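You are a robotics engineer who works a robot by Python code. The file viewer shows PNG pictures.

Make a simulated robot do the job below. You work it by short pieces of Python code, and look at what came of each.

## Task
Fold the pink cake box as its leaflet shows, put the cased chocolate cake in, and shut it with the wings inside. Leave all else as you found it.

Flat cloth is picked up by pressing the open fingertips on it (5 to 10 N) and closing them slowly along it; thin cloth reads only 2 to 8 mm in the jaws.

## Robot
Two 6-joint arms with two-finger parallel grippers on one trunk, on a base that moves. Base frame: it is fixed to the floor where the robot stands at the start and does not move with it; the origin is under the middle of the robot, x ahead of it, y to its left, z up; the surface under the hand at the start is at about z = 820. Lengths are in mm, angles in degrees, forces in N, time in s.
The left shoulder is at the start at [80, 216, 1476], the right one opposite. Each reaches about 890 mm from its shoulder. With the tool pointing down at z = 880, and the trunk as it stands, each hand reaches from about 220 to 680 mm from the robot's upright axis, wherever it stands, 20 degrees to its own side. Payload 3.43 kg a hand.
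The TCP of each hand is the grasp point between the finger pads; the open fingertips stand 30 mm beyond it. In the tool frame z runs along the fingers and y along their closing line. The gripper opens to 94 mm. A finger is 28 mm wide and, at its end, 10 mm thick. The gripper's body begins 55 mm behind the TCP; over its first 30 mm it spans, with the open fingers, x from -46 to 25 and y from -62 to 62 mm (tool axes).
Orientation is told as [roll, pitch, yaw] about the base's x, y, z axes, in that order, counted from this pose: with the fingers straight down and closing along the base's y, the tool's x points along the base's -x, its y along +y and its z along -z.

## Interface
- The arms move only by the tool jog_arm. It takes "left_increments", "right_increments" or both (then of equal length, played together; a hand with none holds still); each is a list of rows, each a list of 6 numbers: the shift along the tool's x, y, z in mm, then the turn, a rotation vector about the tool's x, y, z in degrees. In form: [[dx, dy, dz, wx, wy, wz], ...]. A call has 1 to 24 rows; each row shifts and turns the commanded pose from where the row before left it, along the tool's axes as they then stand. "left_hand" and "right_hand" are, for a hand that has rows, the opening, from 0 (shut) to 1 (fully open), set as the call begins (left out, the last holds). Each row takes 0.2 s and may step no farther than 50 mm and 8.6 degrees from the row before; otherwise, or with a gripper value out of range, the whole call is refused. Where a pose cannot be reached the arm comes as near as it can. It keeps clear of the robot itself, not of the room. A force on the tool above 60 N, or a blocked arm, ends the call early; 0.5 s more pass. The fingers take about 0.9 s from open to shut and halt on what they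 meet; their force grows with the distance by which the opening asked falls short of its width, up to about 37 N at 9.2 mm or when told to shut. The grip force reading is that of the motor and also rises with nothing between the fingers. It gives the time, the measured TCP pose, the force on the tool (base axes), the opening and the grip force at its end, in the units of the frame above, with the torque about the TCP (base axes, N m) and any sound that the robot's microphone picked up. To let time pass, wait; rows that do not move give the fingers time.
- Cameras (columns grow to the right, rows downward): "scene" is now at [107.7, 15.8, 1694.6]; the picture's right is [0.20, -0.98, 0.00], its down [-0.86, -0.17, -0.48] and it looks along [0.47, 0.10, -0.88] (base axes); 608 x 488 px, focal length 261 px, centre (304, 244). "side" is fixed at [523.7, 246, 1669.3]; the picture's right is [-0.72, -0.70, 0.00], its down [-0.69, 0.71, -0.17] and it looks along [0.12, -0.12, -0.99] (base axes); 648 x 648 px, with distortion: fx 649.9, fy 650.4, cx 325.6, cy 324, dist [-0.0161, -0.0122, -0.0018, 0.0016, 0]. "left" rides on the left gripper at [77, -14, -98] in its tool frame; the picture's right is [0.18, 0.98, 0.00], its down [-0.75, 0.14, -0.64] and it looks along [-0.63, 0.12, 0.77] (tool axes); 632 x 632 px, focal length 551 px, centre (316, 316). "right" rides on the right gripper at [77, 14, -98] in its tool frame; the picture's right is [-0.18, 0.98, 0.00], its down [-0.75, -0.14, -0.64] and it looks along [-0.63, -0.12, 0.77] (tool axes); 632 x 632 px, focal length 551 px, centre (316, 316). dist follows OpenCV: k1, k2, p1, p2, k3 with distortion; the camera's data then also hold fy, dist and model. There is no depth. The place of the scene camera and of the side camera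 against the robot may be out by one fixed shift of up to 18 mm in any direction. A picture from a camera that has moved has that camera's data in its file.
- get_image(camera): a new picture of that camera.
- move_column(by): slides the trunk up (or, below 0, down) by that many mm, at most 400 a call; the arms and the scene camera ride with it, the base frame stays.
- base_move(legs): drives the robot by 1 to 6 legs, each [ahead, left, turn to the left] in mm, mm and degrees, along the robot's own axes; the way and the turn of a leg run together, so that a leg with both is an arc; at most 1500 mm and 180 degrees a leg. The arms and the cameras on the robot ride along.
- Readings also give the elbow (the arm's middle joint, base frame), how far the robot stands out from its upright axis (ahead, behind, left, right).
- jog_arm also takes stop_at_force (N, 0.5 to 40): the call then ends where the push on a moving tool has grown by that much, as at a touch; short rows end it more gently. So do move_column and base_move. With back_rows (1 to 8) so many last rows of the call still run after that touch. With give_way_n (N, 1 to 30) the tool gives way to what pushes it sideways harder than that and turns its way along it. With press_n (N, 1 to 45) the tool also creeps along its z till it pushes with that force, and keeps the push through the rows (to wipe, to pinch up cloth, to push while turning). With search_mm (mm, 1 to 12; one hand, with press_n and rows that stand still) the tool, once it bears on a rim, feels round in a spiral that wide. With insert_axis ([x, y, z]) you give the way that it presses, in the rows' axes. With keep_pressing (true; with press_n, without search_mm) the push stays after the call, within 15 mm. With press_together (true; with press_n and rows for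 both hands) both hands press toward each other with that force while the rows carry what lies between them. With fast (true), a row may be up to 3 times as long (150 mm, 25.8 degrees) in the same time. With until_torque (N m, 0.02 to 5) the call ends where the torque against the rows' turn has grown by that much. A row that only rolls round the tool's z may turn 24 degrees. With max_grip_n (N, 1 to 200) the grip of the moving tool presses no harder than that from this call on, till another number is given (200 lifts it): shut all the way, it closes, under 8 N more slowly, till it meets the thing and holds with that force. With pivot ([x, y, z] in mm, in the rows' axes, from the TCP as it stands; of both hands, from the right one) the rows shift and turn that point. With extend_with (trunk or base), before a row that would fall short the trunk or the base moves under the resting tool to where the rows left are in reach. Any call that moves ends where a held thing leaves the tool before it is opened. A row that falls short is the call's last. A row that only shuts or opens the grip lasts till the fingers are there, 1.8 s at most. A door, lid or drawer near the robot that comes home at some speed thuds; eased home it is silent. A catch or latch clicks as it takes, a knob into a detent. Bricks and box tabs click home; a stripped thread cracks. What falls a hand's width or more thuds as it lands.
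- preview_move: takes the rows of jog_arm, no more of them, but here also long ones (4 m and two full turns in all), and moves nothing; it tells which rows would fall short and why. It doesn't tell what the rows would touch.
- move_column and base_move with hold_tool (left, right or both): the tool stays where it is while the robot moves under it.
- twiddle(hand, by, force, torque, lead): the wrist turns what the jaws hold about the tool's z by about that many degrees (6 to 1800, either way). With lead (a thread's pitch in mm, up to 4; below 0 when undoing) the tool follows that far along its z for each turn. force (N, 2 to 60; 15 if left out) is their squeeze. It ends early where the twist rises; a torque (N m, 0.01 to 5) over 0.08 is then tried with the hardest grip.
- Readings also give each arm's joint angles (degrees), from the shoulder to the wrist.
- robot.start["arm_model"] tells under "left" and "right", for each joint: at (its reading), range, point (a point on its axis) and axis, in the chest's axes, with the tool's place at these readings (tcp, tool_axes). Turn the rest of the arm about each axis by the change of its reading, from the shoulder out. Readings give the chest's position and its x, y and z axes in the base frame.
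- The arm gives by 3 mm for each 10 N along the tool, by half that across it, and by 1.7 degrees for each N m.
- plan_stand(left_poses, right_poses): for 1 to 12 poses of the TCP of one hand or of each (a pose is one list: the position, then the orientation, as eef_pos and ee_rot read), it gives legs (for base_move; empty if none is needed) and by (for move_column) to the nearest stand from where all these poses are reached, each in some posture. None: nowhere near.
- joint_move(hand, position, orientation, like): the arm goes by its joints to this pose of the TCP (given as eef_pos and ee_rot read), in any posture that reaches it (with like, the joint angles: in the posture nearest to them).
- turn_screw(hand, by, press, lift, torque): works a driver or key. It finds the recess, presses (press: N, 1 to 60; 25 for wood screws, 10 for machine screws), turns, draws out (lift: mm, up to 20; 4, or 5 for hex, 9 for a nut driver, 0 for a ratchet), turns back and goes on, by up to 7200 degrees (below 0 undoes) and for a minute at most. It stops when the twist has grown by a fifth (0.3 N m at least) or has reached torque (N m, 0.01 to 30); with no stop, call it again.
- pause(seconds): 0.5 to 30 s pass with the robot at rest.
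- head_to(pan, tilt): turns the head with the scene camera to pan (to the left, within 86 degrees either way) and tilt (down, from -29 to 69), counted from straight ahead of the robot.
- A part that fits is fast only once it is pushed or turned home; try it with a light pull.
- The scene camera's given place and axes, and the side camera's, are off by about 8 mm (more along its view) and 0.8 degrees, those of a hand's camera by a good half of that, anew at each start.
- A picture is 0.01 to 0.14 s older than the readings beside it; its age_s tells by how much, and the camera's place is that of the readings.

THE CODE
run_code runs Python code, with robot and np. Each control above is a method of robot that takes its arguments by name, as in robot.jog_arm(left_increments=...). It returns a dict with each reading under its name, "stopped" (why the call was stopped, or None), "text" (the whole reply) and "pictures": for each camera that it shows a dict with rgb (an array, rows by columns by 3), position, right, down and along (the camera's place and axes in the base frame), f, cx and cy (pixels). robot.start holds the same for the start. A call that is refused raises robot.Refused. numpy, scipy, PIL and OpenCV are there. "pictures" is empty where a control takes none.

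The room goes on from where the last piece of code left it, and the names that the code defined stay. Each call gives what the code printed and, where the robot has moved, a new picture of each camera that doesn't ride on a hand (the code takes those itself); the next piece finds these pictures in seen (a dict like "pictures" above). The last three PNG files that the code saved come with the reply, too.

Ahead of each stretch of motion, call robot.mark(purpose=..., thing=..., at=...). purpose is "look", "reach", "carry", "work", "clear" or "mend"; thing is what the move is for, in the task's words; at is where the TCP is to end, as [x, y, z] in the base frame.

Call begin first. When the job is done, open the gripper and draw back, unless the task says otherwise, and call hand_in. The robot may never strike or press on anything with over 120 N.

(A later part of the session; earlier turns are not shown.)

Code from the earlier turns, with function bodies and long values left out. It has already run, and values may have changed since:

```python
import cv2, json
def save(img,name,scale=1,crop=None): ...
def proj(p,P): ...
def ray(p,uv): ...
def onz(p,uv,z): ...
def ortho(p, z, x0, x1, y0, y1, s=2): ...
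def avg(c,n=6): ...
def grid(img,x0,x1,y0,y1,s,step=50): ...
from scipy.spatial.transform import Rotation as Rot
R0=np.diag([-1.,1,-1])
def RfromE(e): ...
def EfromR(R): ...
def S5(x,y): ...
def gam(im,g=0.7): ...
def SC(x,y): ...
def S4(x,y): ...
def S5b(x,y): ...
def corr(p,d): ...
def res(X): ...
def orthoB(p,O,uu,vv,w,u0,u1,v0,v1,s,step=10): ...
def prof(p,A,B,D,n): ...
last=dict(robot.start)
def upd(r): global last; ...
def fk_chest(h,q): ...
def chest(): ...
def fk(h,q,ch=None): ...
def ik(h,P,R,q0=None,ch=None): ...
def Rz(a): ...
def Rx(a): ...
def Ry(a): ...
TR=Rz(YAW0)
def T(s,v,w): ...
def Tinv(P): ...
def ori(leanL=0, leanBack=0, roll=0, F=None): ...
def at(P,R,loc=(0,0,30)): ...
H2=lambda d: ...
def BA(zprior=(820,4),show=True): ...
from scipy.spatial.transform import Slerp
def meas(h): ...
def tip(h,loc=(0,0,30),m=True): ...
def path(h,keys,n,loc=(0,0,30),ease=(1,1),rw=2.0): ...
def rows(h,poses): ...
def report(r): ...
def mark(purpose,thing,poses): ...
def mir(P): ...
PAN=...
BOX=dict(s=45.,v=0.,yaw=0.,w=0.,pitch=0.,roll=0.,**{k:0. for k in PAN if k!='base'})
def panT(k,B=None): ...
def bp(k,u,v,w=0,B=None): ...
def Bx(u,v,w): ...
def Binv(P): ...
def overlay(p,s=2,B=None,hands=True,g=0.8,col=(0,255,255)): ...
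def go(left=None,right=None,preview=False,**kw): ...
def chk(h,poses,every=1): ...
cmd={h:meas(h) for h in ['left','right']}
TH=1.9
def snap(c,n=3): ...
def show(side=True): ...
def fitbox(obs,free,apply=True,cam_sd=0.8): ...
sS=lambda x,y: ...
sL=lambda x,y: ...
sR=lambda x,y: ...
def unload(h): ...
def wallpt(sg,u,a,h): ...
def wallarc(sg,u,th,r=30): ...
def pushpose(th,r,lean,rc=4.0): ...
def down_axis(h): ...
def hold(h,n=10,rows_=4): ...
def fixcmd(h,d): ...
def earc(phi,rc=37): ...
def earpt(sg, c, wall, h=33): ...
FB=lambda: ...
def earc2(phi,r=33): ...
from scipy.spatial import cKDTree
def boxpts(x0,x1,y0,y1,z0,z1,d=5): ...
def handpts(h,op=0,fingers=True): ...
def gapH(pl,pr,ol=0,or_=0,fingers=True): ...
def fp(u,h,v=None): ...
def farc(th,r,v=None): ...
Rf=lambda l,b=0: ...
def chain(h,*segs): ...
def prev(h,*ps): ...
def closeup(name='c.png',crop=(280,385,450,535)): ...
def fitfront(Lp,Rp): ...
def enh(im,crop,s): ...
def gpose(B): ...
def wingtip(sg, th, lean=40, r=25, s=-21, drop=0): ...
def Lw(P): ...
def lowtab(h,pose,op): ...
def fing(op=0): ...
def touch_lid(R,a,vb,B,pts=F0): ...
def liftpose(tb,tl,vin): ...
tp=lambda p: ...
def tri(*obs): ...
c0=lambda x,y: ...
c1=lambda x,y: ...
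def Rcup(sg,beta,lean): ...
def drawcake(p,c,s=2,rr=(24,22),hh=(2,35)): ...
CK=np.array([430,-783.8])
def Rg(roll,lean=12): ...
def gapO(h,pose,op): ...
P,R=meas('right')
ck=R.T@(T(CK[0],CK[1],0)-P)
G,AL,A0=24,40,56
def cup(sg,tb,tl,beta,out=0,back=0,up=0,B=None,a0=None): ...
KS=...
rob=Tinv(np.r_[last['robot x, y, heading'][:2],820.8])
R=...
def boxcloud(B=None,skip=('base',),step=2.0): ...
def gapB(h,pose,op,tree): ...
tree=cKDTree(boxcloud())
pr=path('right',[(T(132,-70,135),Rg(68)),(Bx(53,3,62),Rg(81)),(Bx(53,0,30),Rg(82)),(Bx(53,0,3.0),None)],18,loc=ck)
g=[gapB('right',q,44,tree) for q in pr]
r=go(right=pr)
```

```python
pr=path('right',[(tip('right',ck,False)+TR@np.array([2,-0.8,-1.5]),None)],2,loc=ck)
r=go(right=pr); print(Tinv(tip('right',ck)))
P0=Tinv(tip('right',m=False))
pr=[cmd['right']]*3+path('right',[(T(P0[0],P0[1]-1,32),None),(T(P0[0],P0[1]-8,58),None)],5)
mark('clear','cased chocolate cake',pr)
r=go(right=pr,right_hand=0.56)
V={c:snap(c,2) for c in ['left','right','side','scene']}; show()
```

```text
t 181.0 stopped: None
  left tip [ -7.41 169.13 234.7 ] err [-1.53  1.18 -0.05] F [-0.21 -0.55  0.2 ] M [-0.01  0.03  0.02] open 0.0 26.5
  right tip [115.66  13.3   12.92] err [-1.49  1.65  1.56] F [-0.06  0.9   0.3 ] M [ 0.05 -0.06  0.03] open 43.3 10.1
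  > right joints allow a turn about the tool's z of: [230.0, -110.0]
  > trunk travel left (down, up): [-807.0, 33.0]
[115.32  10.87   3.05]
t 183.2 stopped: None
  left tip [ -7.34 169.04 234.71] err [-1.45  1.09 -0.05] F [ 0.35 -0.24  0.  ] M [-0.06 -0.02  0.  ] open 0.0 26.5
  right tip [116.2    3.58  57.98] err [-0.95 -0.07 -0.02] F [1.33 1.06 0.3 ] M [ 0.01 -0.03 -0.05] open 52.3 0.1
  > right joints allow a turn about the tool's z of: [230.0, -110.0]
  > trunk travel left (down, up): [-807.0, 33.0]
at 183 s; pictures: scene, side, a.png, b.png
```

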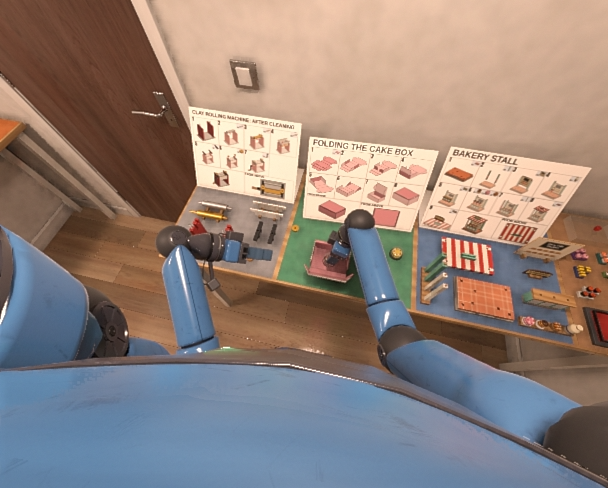

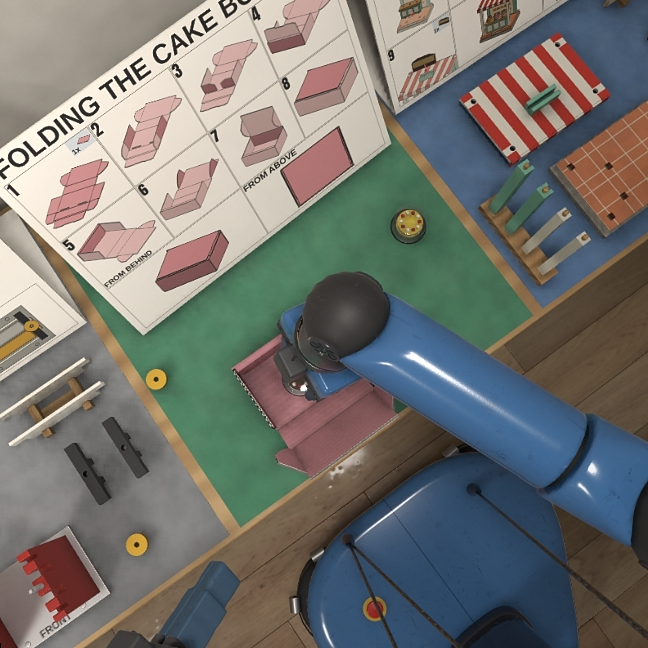

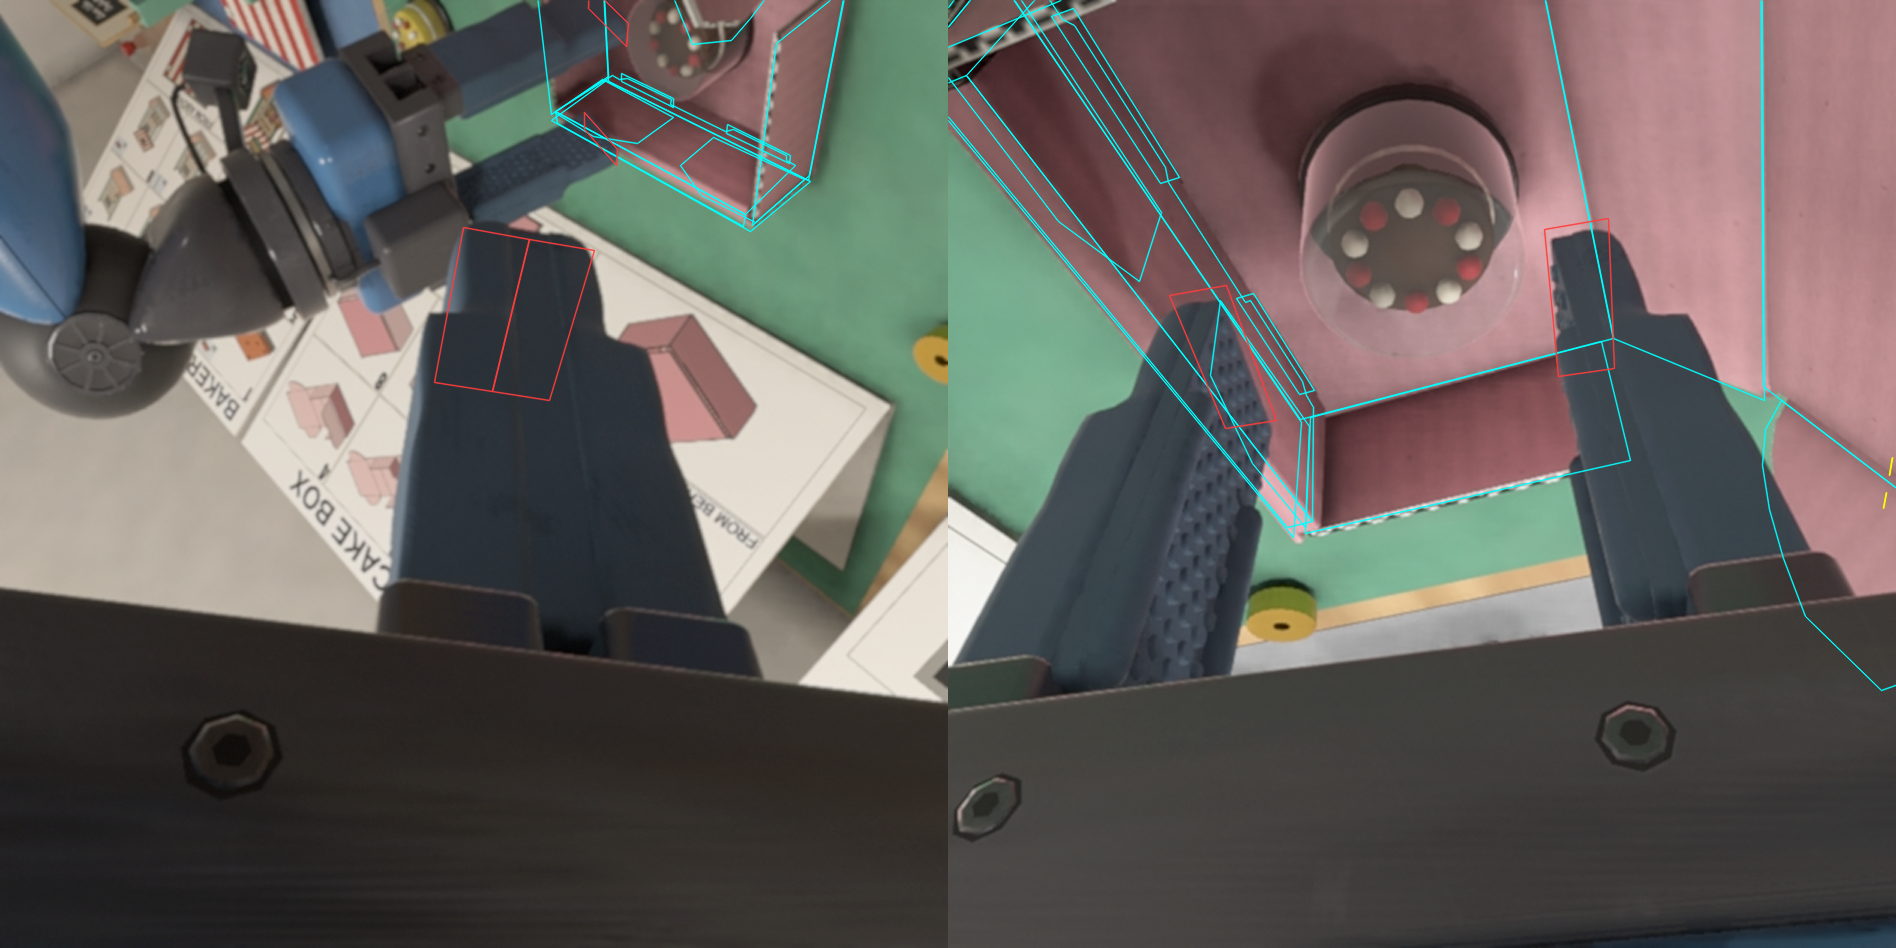

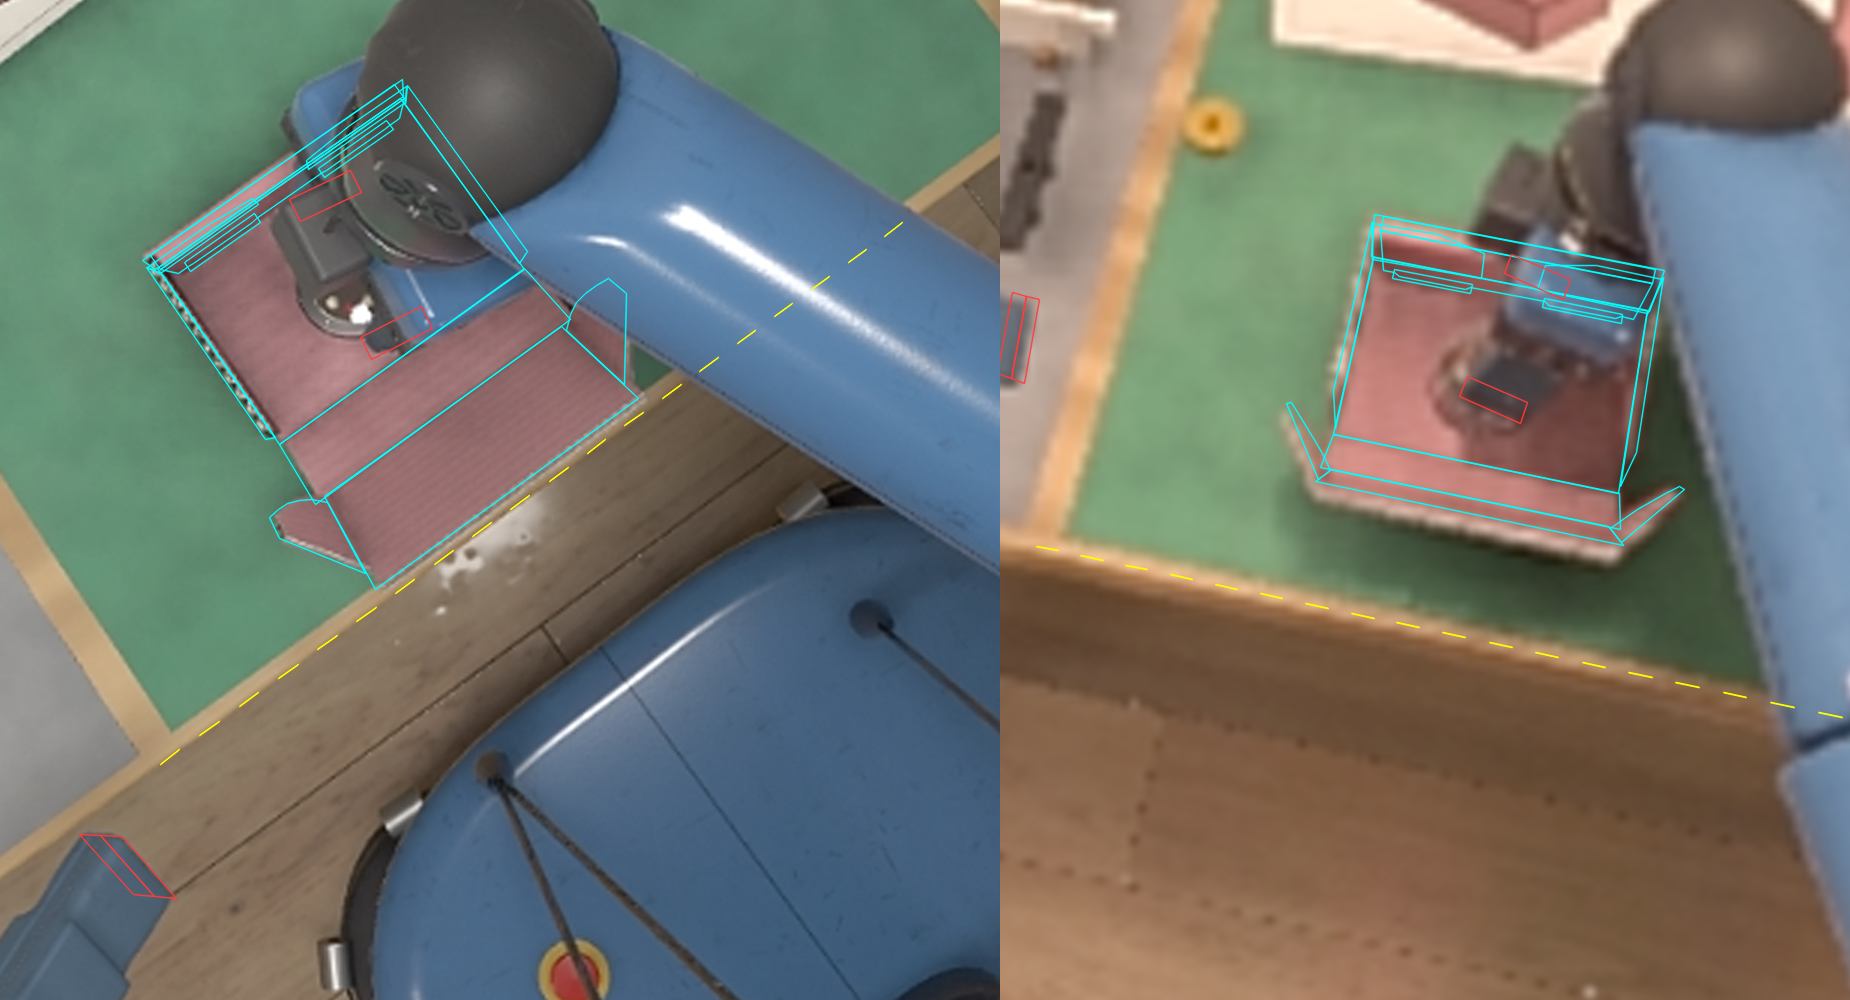

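```python
BOX.update(back=47,lid=16.5)
tree=cKDTree(boxcloud())
fixcmd('left',(-1.4,1.1,0)); fixcmd('right',(-0.9,0.6,0.2))
K0=(47,16.5,70,21,9)
l0,r0=cup(1,*K0),cup(-1,*K0)
sl=Slerp([0,1],Rot.from_matrix(np.stack([cmd['right'][1],r0[1]]))); Ri=lambda t:sl(t).as_matrix()
print('turn',np.degrees(Rot.from_matrix(cmd['right'][1].T@r0[1]).magnitude()))
pr=path('right',[(T(115,-45,74),Ri(.18)),(T(98,-102,84),Ri(.42)),(T(52,-120,84),Ri(.66)),(T(18,-98,77),Ri(.88)),(tp(r0),r0[1])],24)
pl=[cmd['left']]*6+path('left',[(T(0,135,130),Rcup(1,57,44)),(tp(l0),l0[1])],18)
print([gapB('right',q,30 if i>4 else 52,tree) for i,q in enumerate(pr)]); print([gapB('left',q,24,tree) for q in pl[12:]])
print([float(lowtab('right',q,24)[2]) for q in pr],[float(lowtab('left',q,24)[2]) for q in pl[12:]])
OB=np.array([T(s_,-322,w) for s_ in range(30,165,5) for w in range(0,165,5)]+[T(200,-226,40)])
print([gapO('right',q,24) for q in pr]); go(pl,pr,preview=True); chk('right',pr,3); chk('left',pl,6); print(gapH(pl[-1],pr[-1],24,24),gapH(cup(1,*KS[4]),cup(-1,*KS[4]),24,24))
```

```text
turn 79.74266263961096
[19.4, 20.8, 22.8, 25.4, 24.1, 25.7, 26.5, 25.0, 28.0, 29.9, 29.7, 28.3, 25.9, 24.6, 26.2, 28.0, 30.3, 30.0, 25.6, 19.5, 14.1, 10.5, 8.2, 8.0]
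[90.2, 78.8, 68.4, 59.0, 49.9, 40.1, 29.6, 19.3, 12.5, 9.5, 7.4, 6.8]
[56.1, 57.6, 59.5, 61.9, 64.5, 67.0, 69.0, 71.1, 73.0, 74.4, 74.9, 74.5, 73.8, 72.8, 71.8, 70.3, 67.0, 63.2, 60.2, 58.2, 56.7, 55.6, 54.8, 54.4] [146.1, 132.5, 121.6, 111.3, 101.3, 91.6, 82.4, 73.6, 65.8, 60.2, 56.4, 54.4]
[178, 176, 173, 163, 148, 133, 117, 101, 85, 72, 63, 61, 67, 61, 63, 72, 89, 108, 122, 133, 143, 151, 157, 160]
left_increments 24 max 14.0 3.5
right_increments 24 max 15.8 5.2
left hand would fall short: row 11, 12, 13, 14, 15, 16, 17, 18, 19, 20, 21, 22, 23, 24 (row 11: the arm would meet the robot's body; short by 14.0 mm and 3.0 degrees; another posture of the arm reaches the last pose; with extend_with the robot looks for a place from which the rows are in reach)
right 0 [116.   2.  59.] [-21.  14.   0.  79.  11. -86. -60.] 0.0
right 3 [116. -18.  66.] [-17.  10.   0.  84.  15. -85. -61.] 0.0
right 6 [114. -52.  76.] [ -9.   5.   0.  91.  22. -82. -64.] 0.0
right 9 [105. -90.  83.] [  1.  -2.   0.  95.  32. -78. -68.] 0.0
right 12 [  82. -112.   84.] [  9.  -9.   0.  98.  43. -73. -73.] 0.0
right 15 [  44. -119.   84.] [ 16. -17.   0.  98.  58. -67. -81.] 0.0
right 18 [ 18. -95.  77.] [ 15. -24.   0.  93.  77. -55. -91.] 0.0
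right 21 [ 16. -69.  73.] [  5. -25.   0.  89.  92. -45. -97.] 0.0
right 23 [ 15. -60.  72.] [   1.  -25.    0.   88.   98.  -41. -100.] 0.0
left 0 [ -7. 169. 235.] [  29.  -14.    0.  124.   59. -107.  -22.] 0.0
left 6 [ -7. 169. 231.] [  29.  -14.    0.  124.   58. -106.  -23.] 0.0
left 12 [ -4. 152. 165.] [ 28. -23.   0. 114.  61. -85. -51.] 0.0
left 18 [  6. 114. 102.] [ 17. -26.   0.  98.  77. -60. -81.] 0.0
left 23 [15. 80. 72.] [  3. -24.   0.  88.  95. -44. -99.] 0.0
106.7 66.7
at 183 s; pictures: scene, side
```

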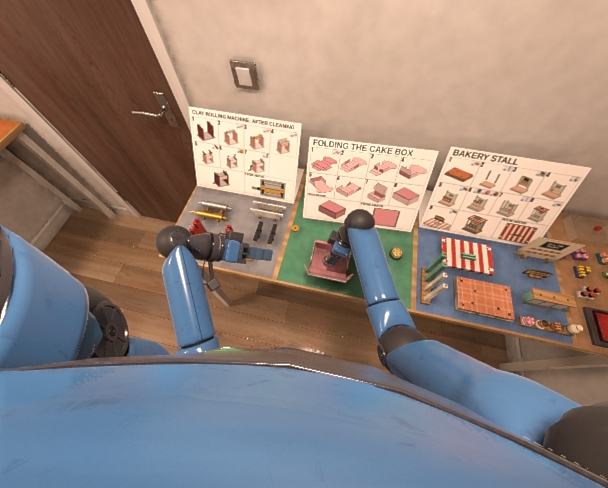

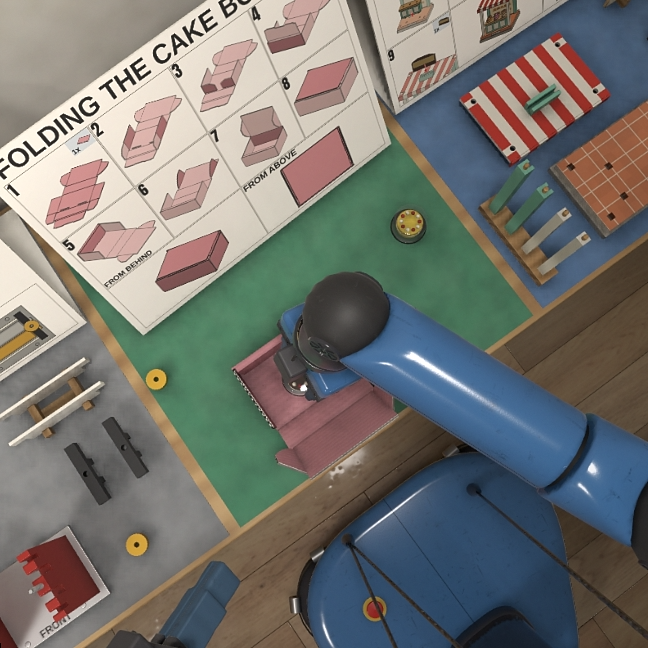

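```python
def pv(h,ps):
    k=int(np.ceil(len(ps)/23)); sub=ps[k-1::k]+[ps[-1]]
    return robot.preview_move(**{h+'_increments':rows(h,sub)})['text'][:170]
print('R',pv('right',pr))
for b0 in (70,60,50,40):
    l0=cup(1,47,16.5,b0,21,9)
    pl=path('left',[(T(8,125,135),Rcup(1,28+(b0-28)*.4,46)),(tp(l0),l0[1])],12)
    q,_=ik('left',*l0,np.array([3,-24,0,88,80,-50,-80.]))
    print(b0,q.round(),pv('left',pl+[cup(1,*k) for k in KS[2:]]))
```

```text
R every row is in reach
70 [  3. -24.   0.  88.  95. -44. -99.] every row is in reach
60 [  3. -25.   0.  94.  79. -44. -77.] every row is in reach
50 [  3. -24.   0.  98.  65. -48. -57.] every row is in reach
40 [  2. -22.   0. 101.  54. -56. -41.] every row is in reach
at 183 s; pictures: scene, side
```

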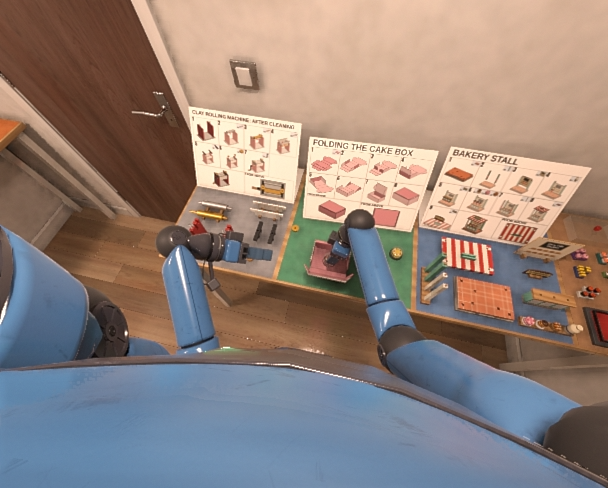

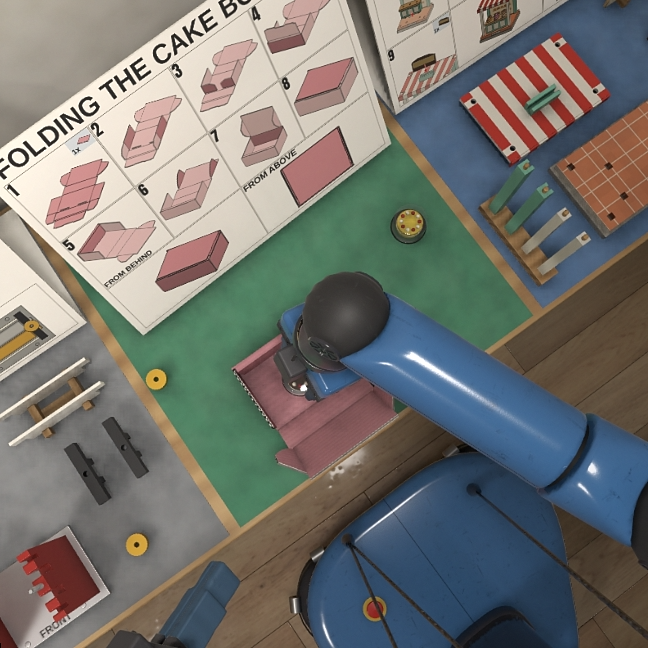

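```python
K0=(47,16.5,67,21,9)
l0,r0=cup(1,*K0),cup(-1,*K0)
sl=Slerp([0,1],Rot.from_matrix(np.stack([cmd['right'][1],r0[1]])))
pr=path('right',[(T(115,-45,74),Ri(.18)),(T(98,-100,82),Ri(.40)),(T(54,-116,82),Ri(.62)),(T(21,-95,76),Ri(.84)),(tp(r0),r0[1])],22)
pl=[cmd['left']]*6+path('left',[(T(8,122,138),Rcup(1,42,46)),(tp(l0),l0[1])],16)
g=[gapB('right',q,30 if i>4 else 52,tree) for i,q in enumerate(pr)]+[gapB('left',q,24,tree) for q in pl]; print(min(g)); assert min(g)>4
mark('reach','lid and wings of the pink cake box',pl)
r=go(pl,pr,left_hand=24.3/94,right_hand=24.3/94,max_grip_n=200)
V={c:snap(c,2) for c in ['left','right','side','scene']}; show()
```

```text
5.5
t 188.8 stopped: None
  left tip [15.33 79.36 71.72] err [ 0.39 -0.85 -0.16] F [ 0.34  0.37 -0.1 ] M [ 0.01  0.   -0.01] open 24.0 0.0
  right tip [ 13.71 -59.82  71.46] err [-1.22  0.38 -0.42] F [ 0.51 -0.01 -0.2 ] M [-0.01  0.03 -0.03] open 24.1 0.0
  > left joints allow a turn about the tool's z of: [80.0, -260.0]
  > right joints allow a turn about the tool's z of: [260.0, -80.0]
  > trunk travel left (down, up): [-807.0, 33.0]
at 189 s; pictures: scene, side, a.png, b.png
```

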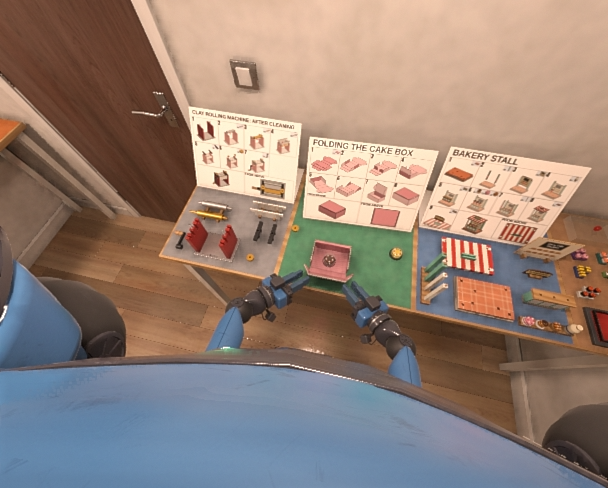

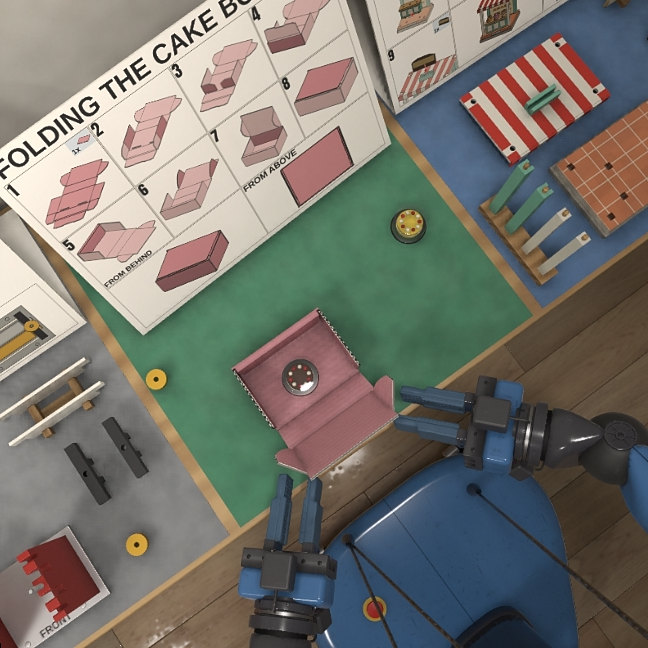

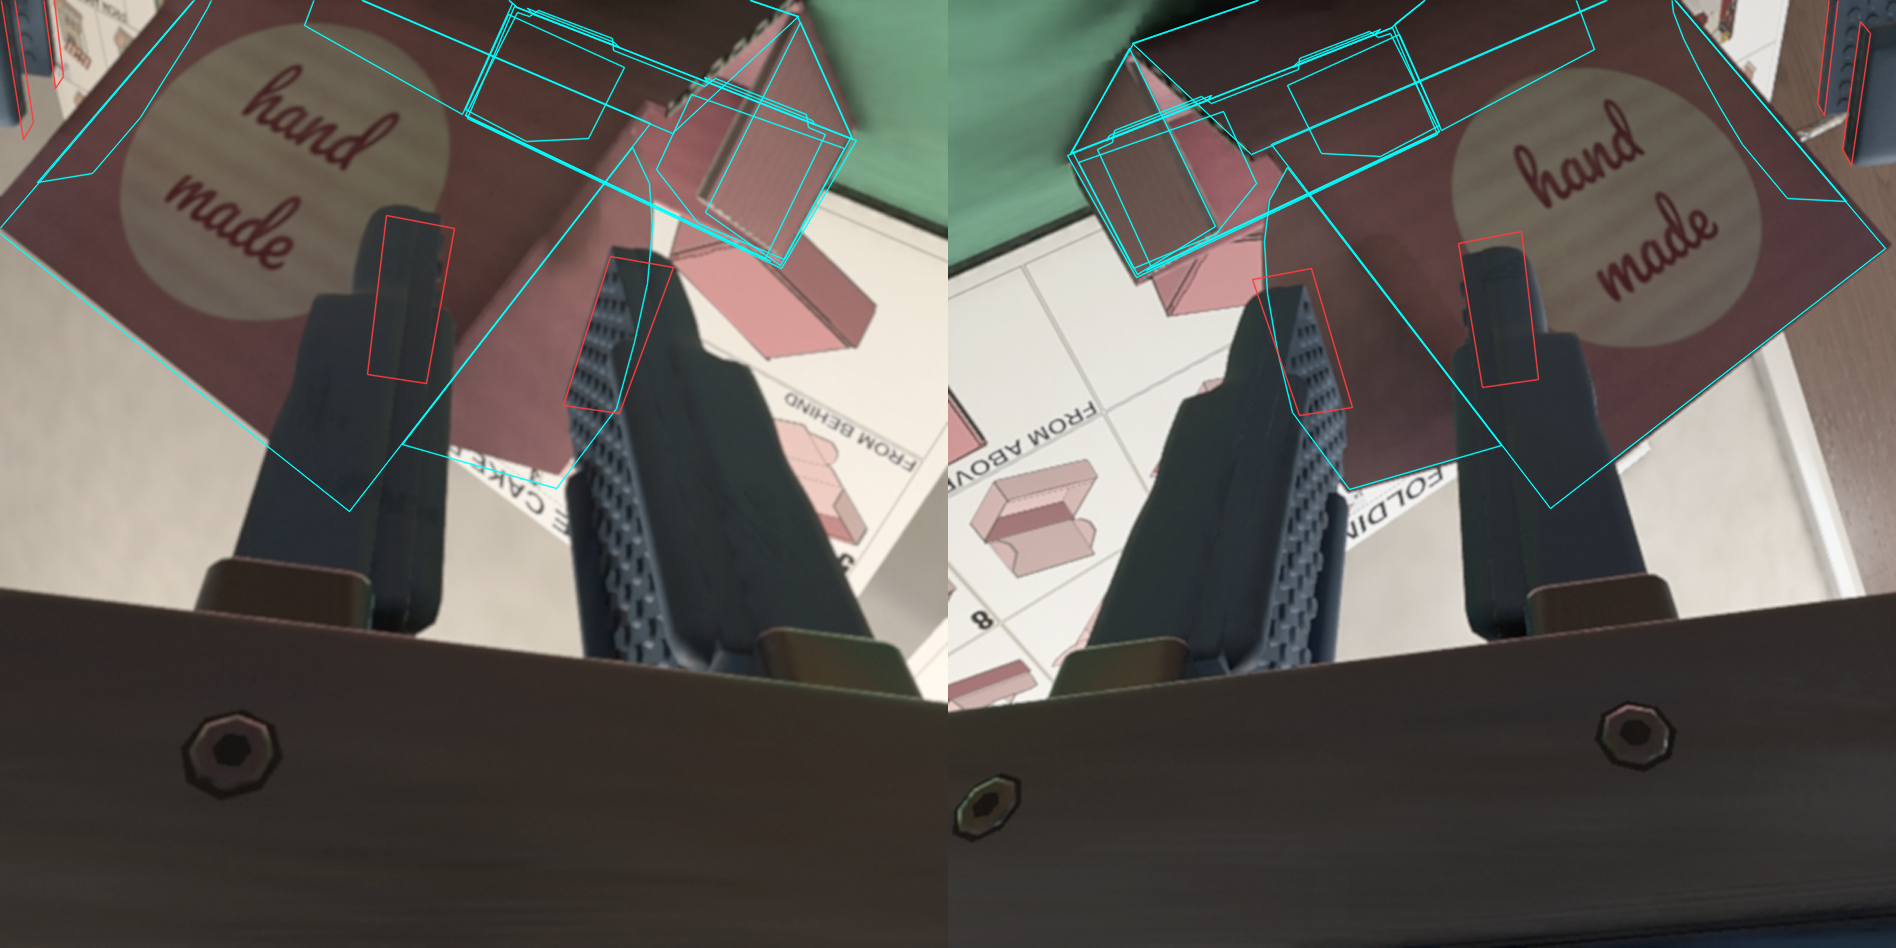

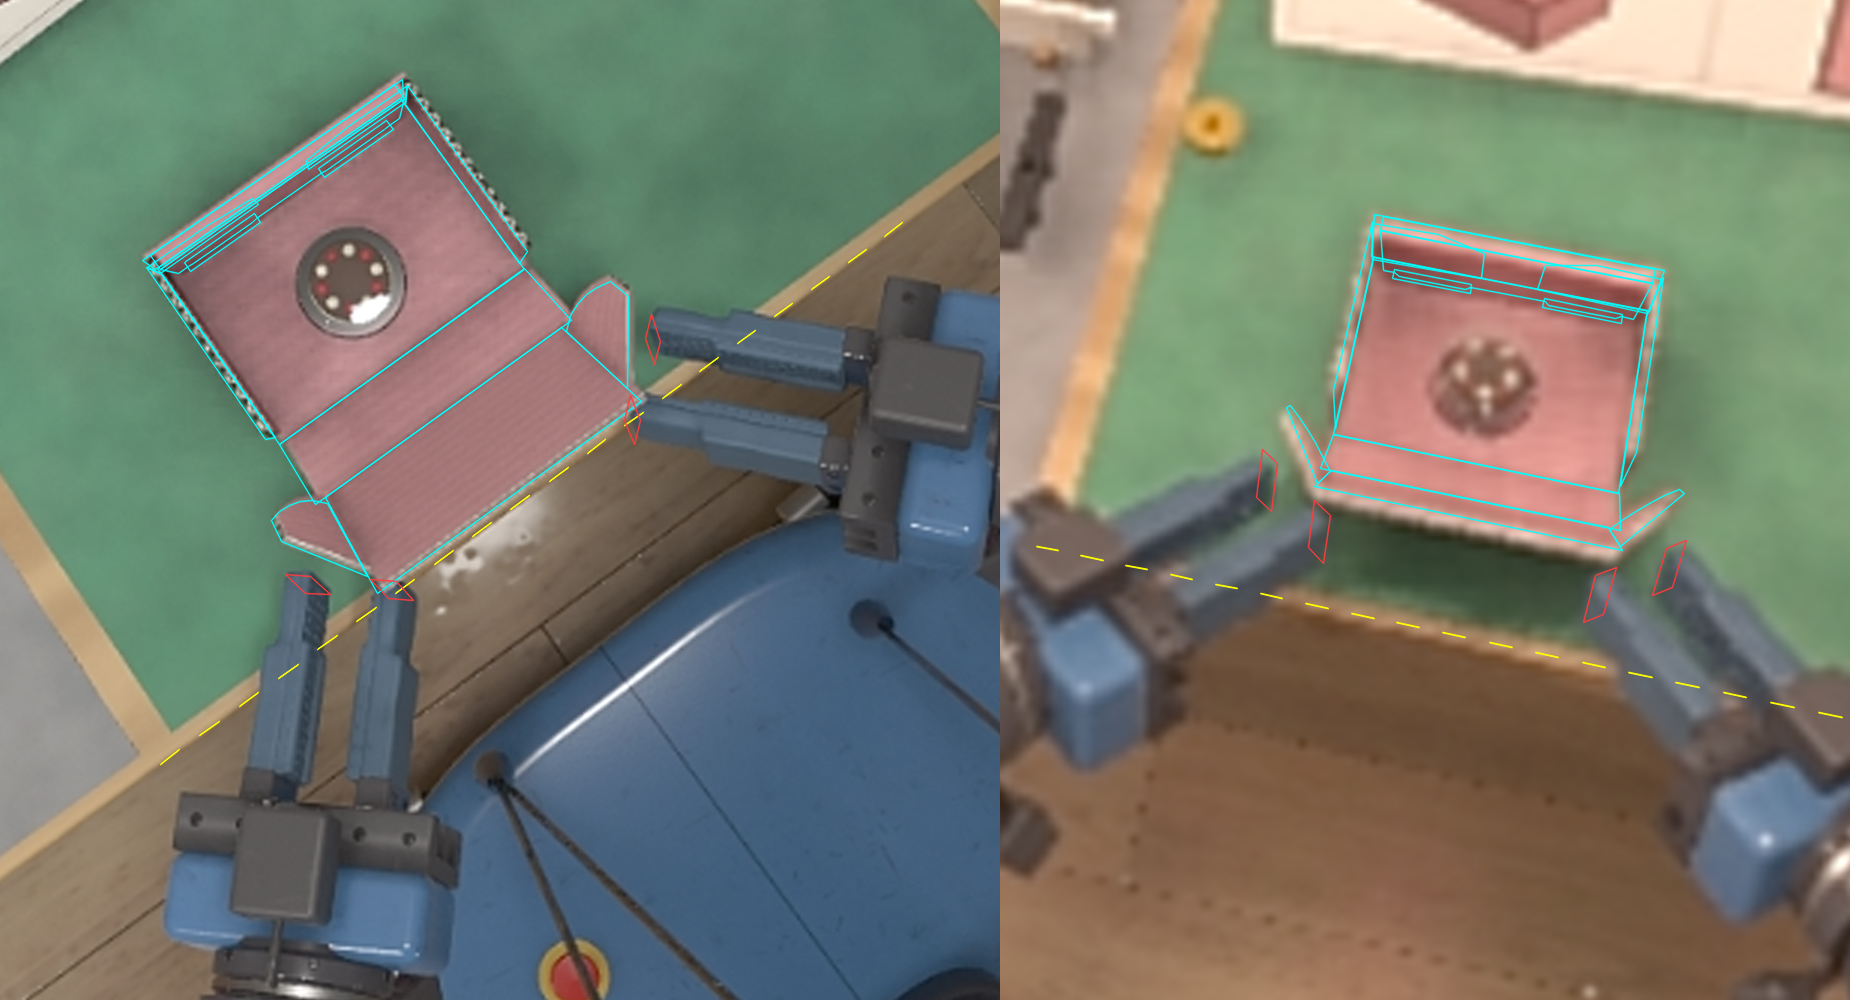

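```python
fixcmd('left',(0.3,-0.6,-0.1)); fixcmd('right',(-1.0,0.3,-0.3))
K=[(47,16.5,67,13,0),(62,23,67,12,0),(73,28,67,7.5,0),(80,33,66.5,1.5,0,0.5),(87,40,53,0.2,0,1.5)]
def both(K,n,**kw):
    return [path(h,[(tp(cup(sg,*k,**kw)),cup(sg,*k,**kw)[1]) for k in K],n) for h,sg in (('left',1),('right',-1))]
pl,pr=both(K,22)
go(pl,pr,preview=True); print([float(lowtab('right',q,24)[2]) for q in pr[::3]])
mark('work','lid and wings of the pink cake box',pl)
r=go(pl,pr)
BOX.update(back=87,lid=40,wingL=95,wingR=95)
V={c:snap(c,2) for c in ['left','right','side','scene']}; show()
```

```text
left_increments 22 max 7.1 3.3
right_increments 22 max 7.2 3.3
every row is in reach
[53.7, 57.9, 68.0, 74.6, 76.9, 75.0, 69.8, 67.1]
t 193.6 stopped: None
  left tip [116.19  59.21  87.28] err [ 0.32 -0.2   0.49] F [-0.72  0.07  0.9 ] M [ 0.01  0.03 -0.03] open 24.0 0.0
  right tip [115.57 -39.83  87.24] err [-0.3  -0.42  0.45] F [-0.13 -0.43  0.  ] M [-0.02  0.04  0.02] open 24.1 0.2
  > left joints allow a turn about the tool's z of: [120.0, -220.0]
  > right joints allow a turn about the tool's z of: [220.0, -120.0]
  > trunk travel left (down, up): [-807.0, 33.0]
at 194 s; pictures: scene, side, a.png, b.png
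```

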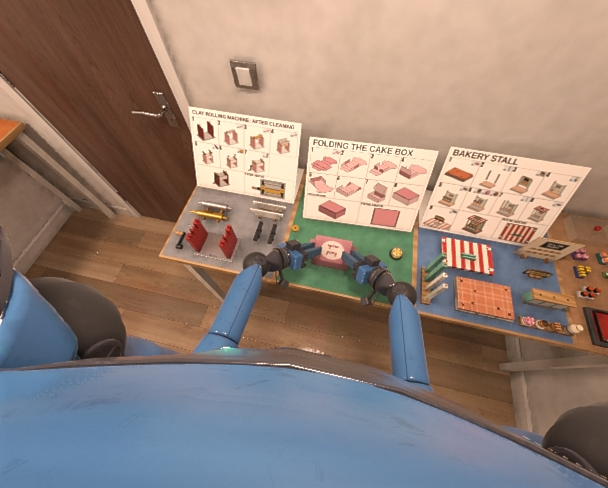

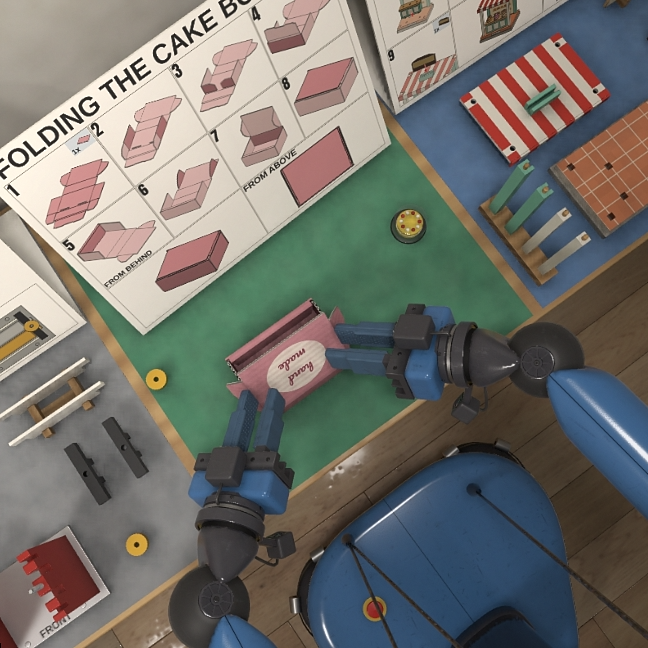

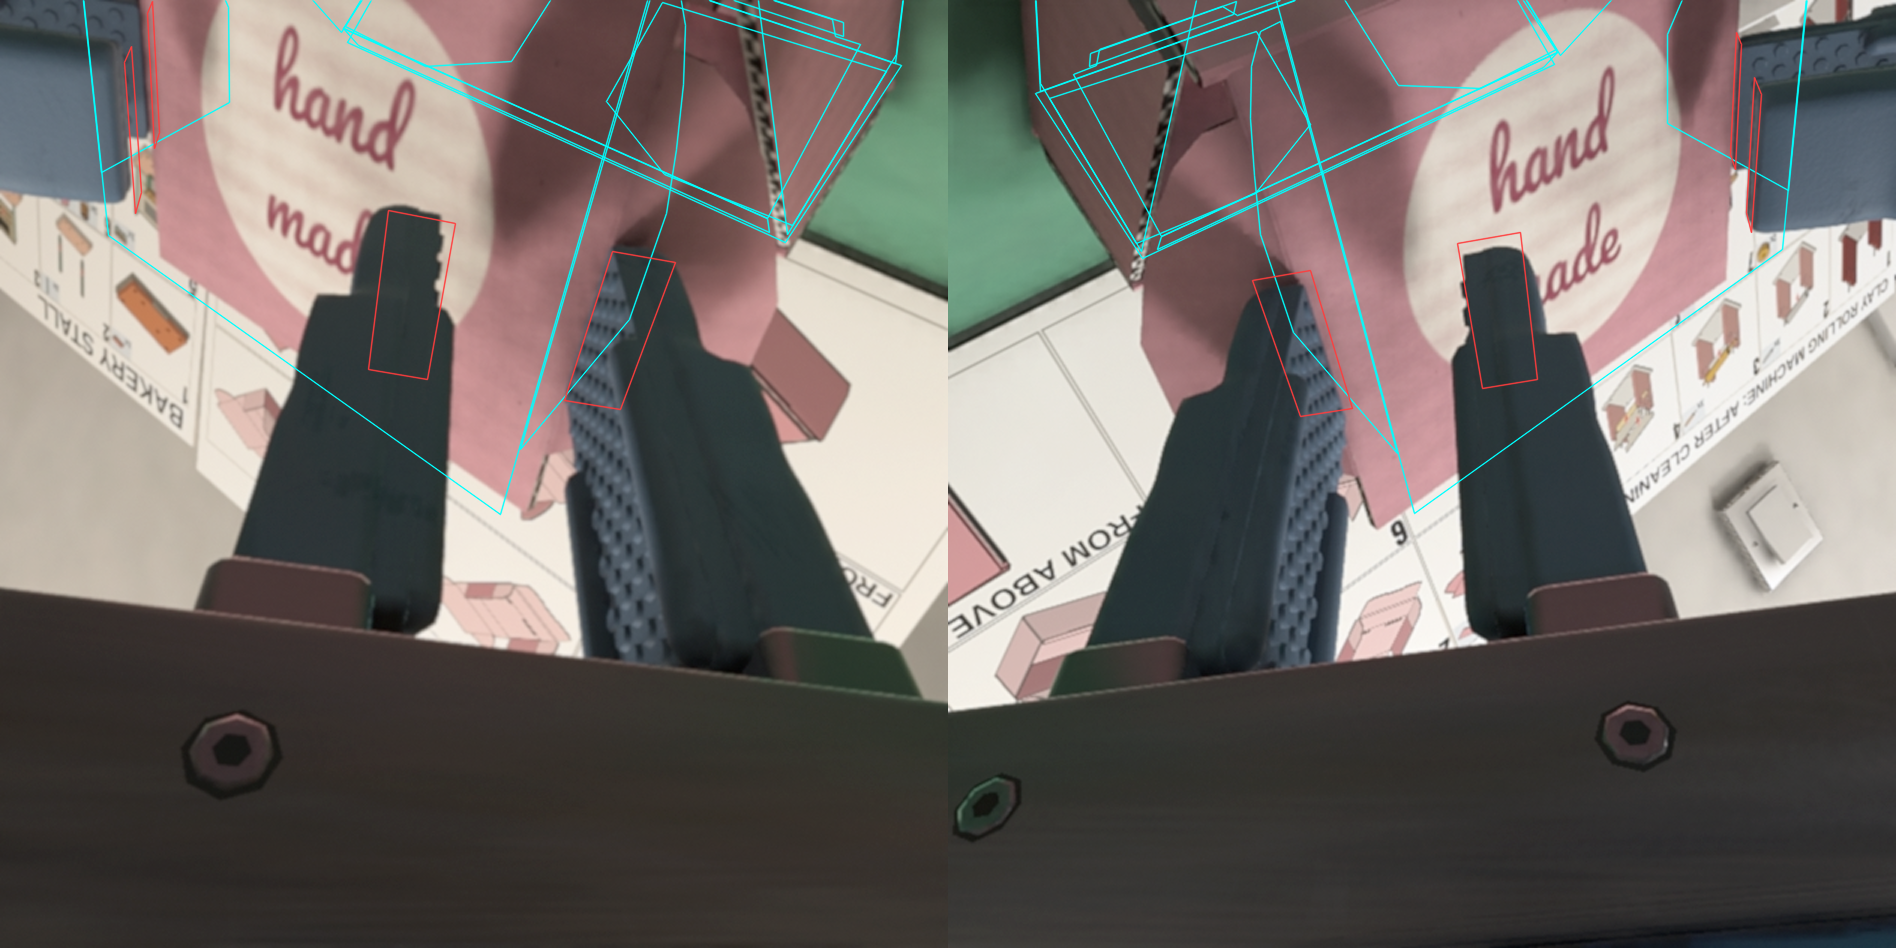

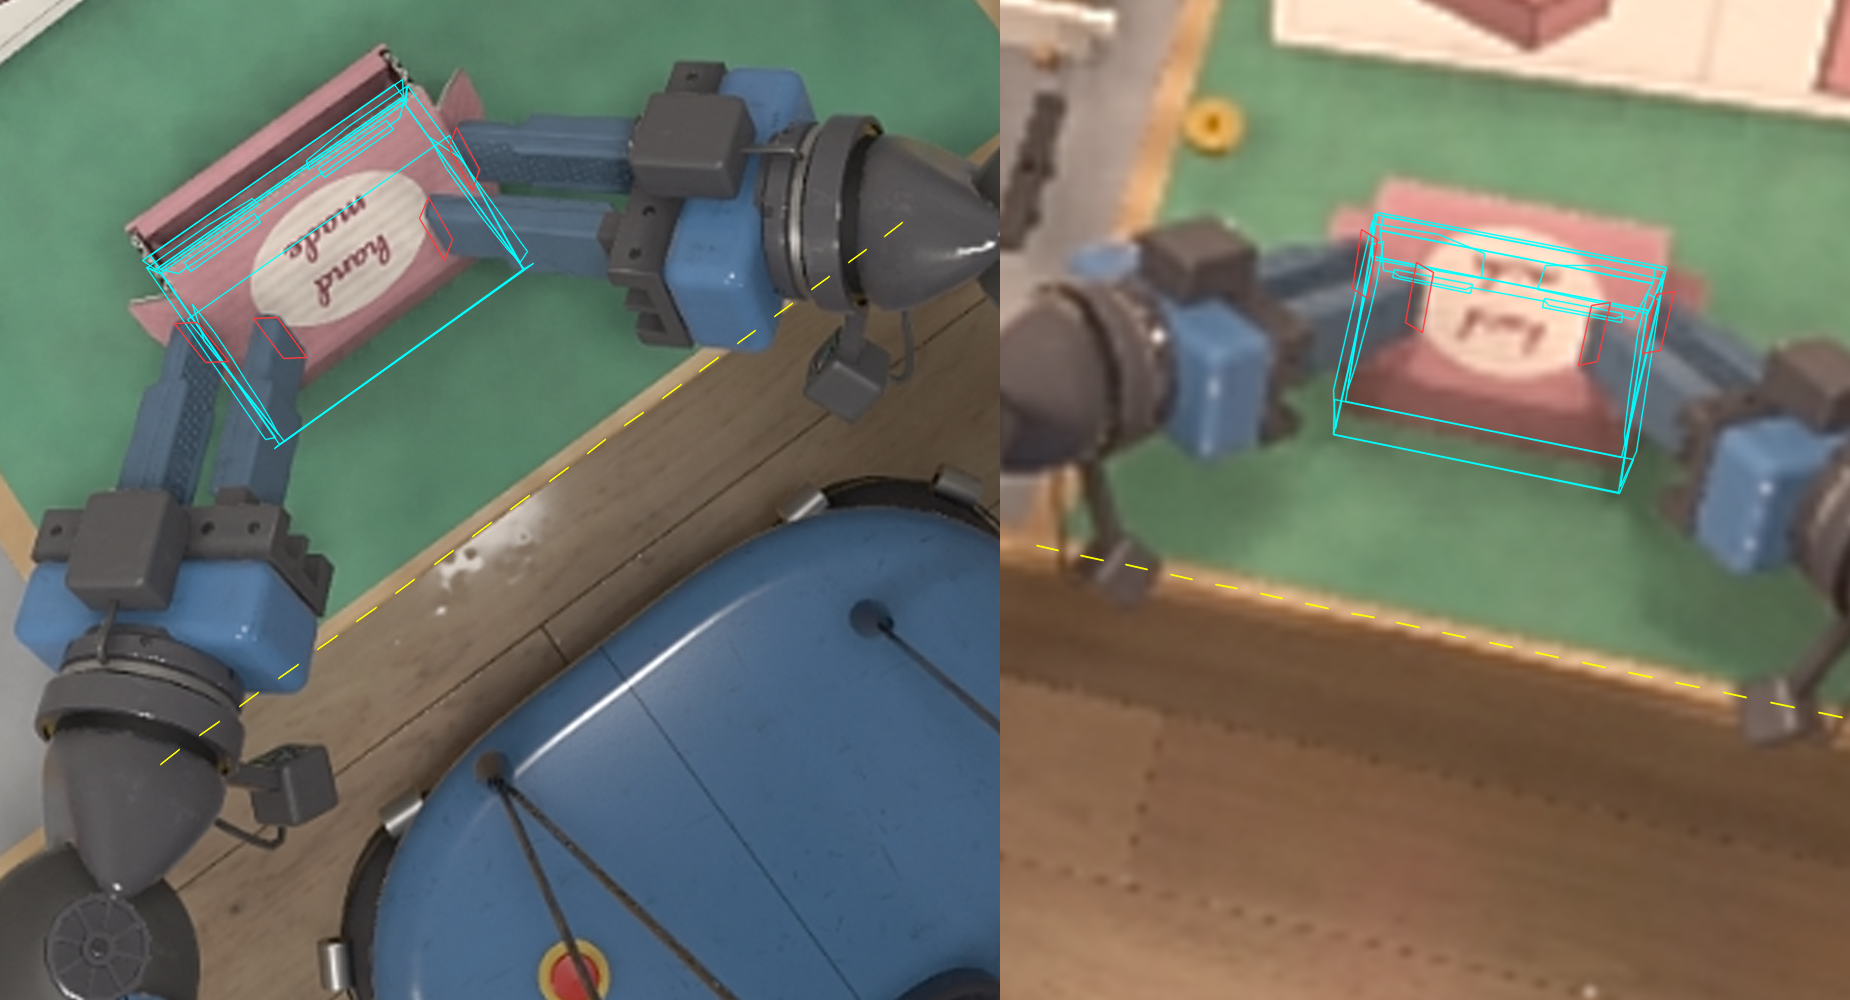

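```python
print(sL(300,300),sR(1300,300),sS(300,300))
BOX.update(s=183,back=85,lid=30,wingL=50,wingR=54)
obs=[(V['side'],'front',(-44.5,-65.5,-1.1),sS(125,227)),(V['side'],'front',(-44.5,65.5,-1.1),sS(385,44)),
(V['side'],'wingR',(195,-92),sS(130,302)),(V['side'],'wingL',(195,92),sS(460,69)),
(V['left'],'lid',(222.5,-59.6),sL(524,519)),(V['left'],'lid',(222.5,59.6,-1),sL(162,262)),(V['left'],'wingR',(174.8,-92,-1),sL(777,305)),
(V['right'],'lid',(222.5,59.6),sR(1377,527)),(V['right'],'lid',(222.5,-59.6,-1),sR(1726,278)),(V['right'],'wingL',(174.8,92,-1),sR(1141,342)),(V['right'],'lid',(132.5,59.6,-1),sR(1225,80))]
fitbox(obs,['s','v','yaw','back','lid','wingL','wingR'],cam_sd=1.5)
show()
def inlid(h,loc):
    Rl,t=panT('lid'); q=(tip(h,loc)-t)@Rl; return np.round([q[0]-132.5,abs(q[1]),q[2]],1)
for h,sg in (('left',1),('right',-1)): print(h,'lower',[inlid(h,(x,sg*12,30)) for x in (-12,12)],'upper',[inlid(h,(x,-sg*12,30)) for x in (-12,12)])
save(np.hstack([enh(V['right']['rgb'],(490,0,632,180),5),enh(V['left']['rgb'],(0,0,142,180),5)]),'c.png')
```

```text
(200.0, 200.0) (234.66666666666666, 200.0) (283.3333333333333, 383.3333333333333)
{'s': 181.9, 'v': 9.3, 'yaw': 181.4, 'back': 92.1, 'lid': 35.8, 'wingL': 52.3, 'wingR': 54.9} cam [-0.5   1.34 -0.29  2.68 -1.9  -0.31 -1.01  0.18 -0.71] res [ 0.4  0.8 -1.2 -0.5  1.3  0.8 -0.9 -0.3  3.9 -0.7 -0.4 -0.  -0.7  0.5 -5.1 -0.5  0.3  1.   1.1  1.3 -0.1 -1.1]
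left lower [array([59.8, 60.4, -0.6]), array([35.8, 60.7, -0.2])] upper [array([ 59.3,  42.3, -16.4]), array([ 35.3,  42.6, -15.9])]
right lower [array([57.6, 57. , -3.4]), array([33.7, 56.6, -2.9])] upper [array([ 57.6,  38.4, -18.4]), array([ 33.7,  38. , -18. ])]
at 194 s; pictures: a.png, b.png, c.png
```

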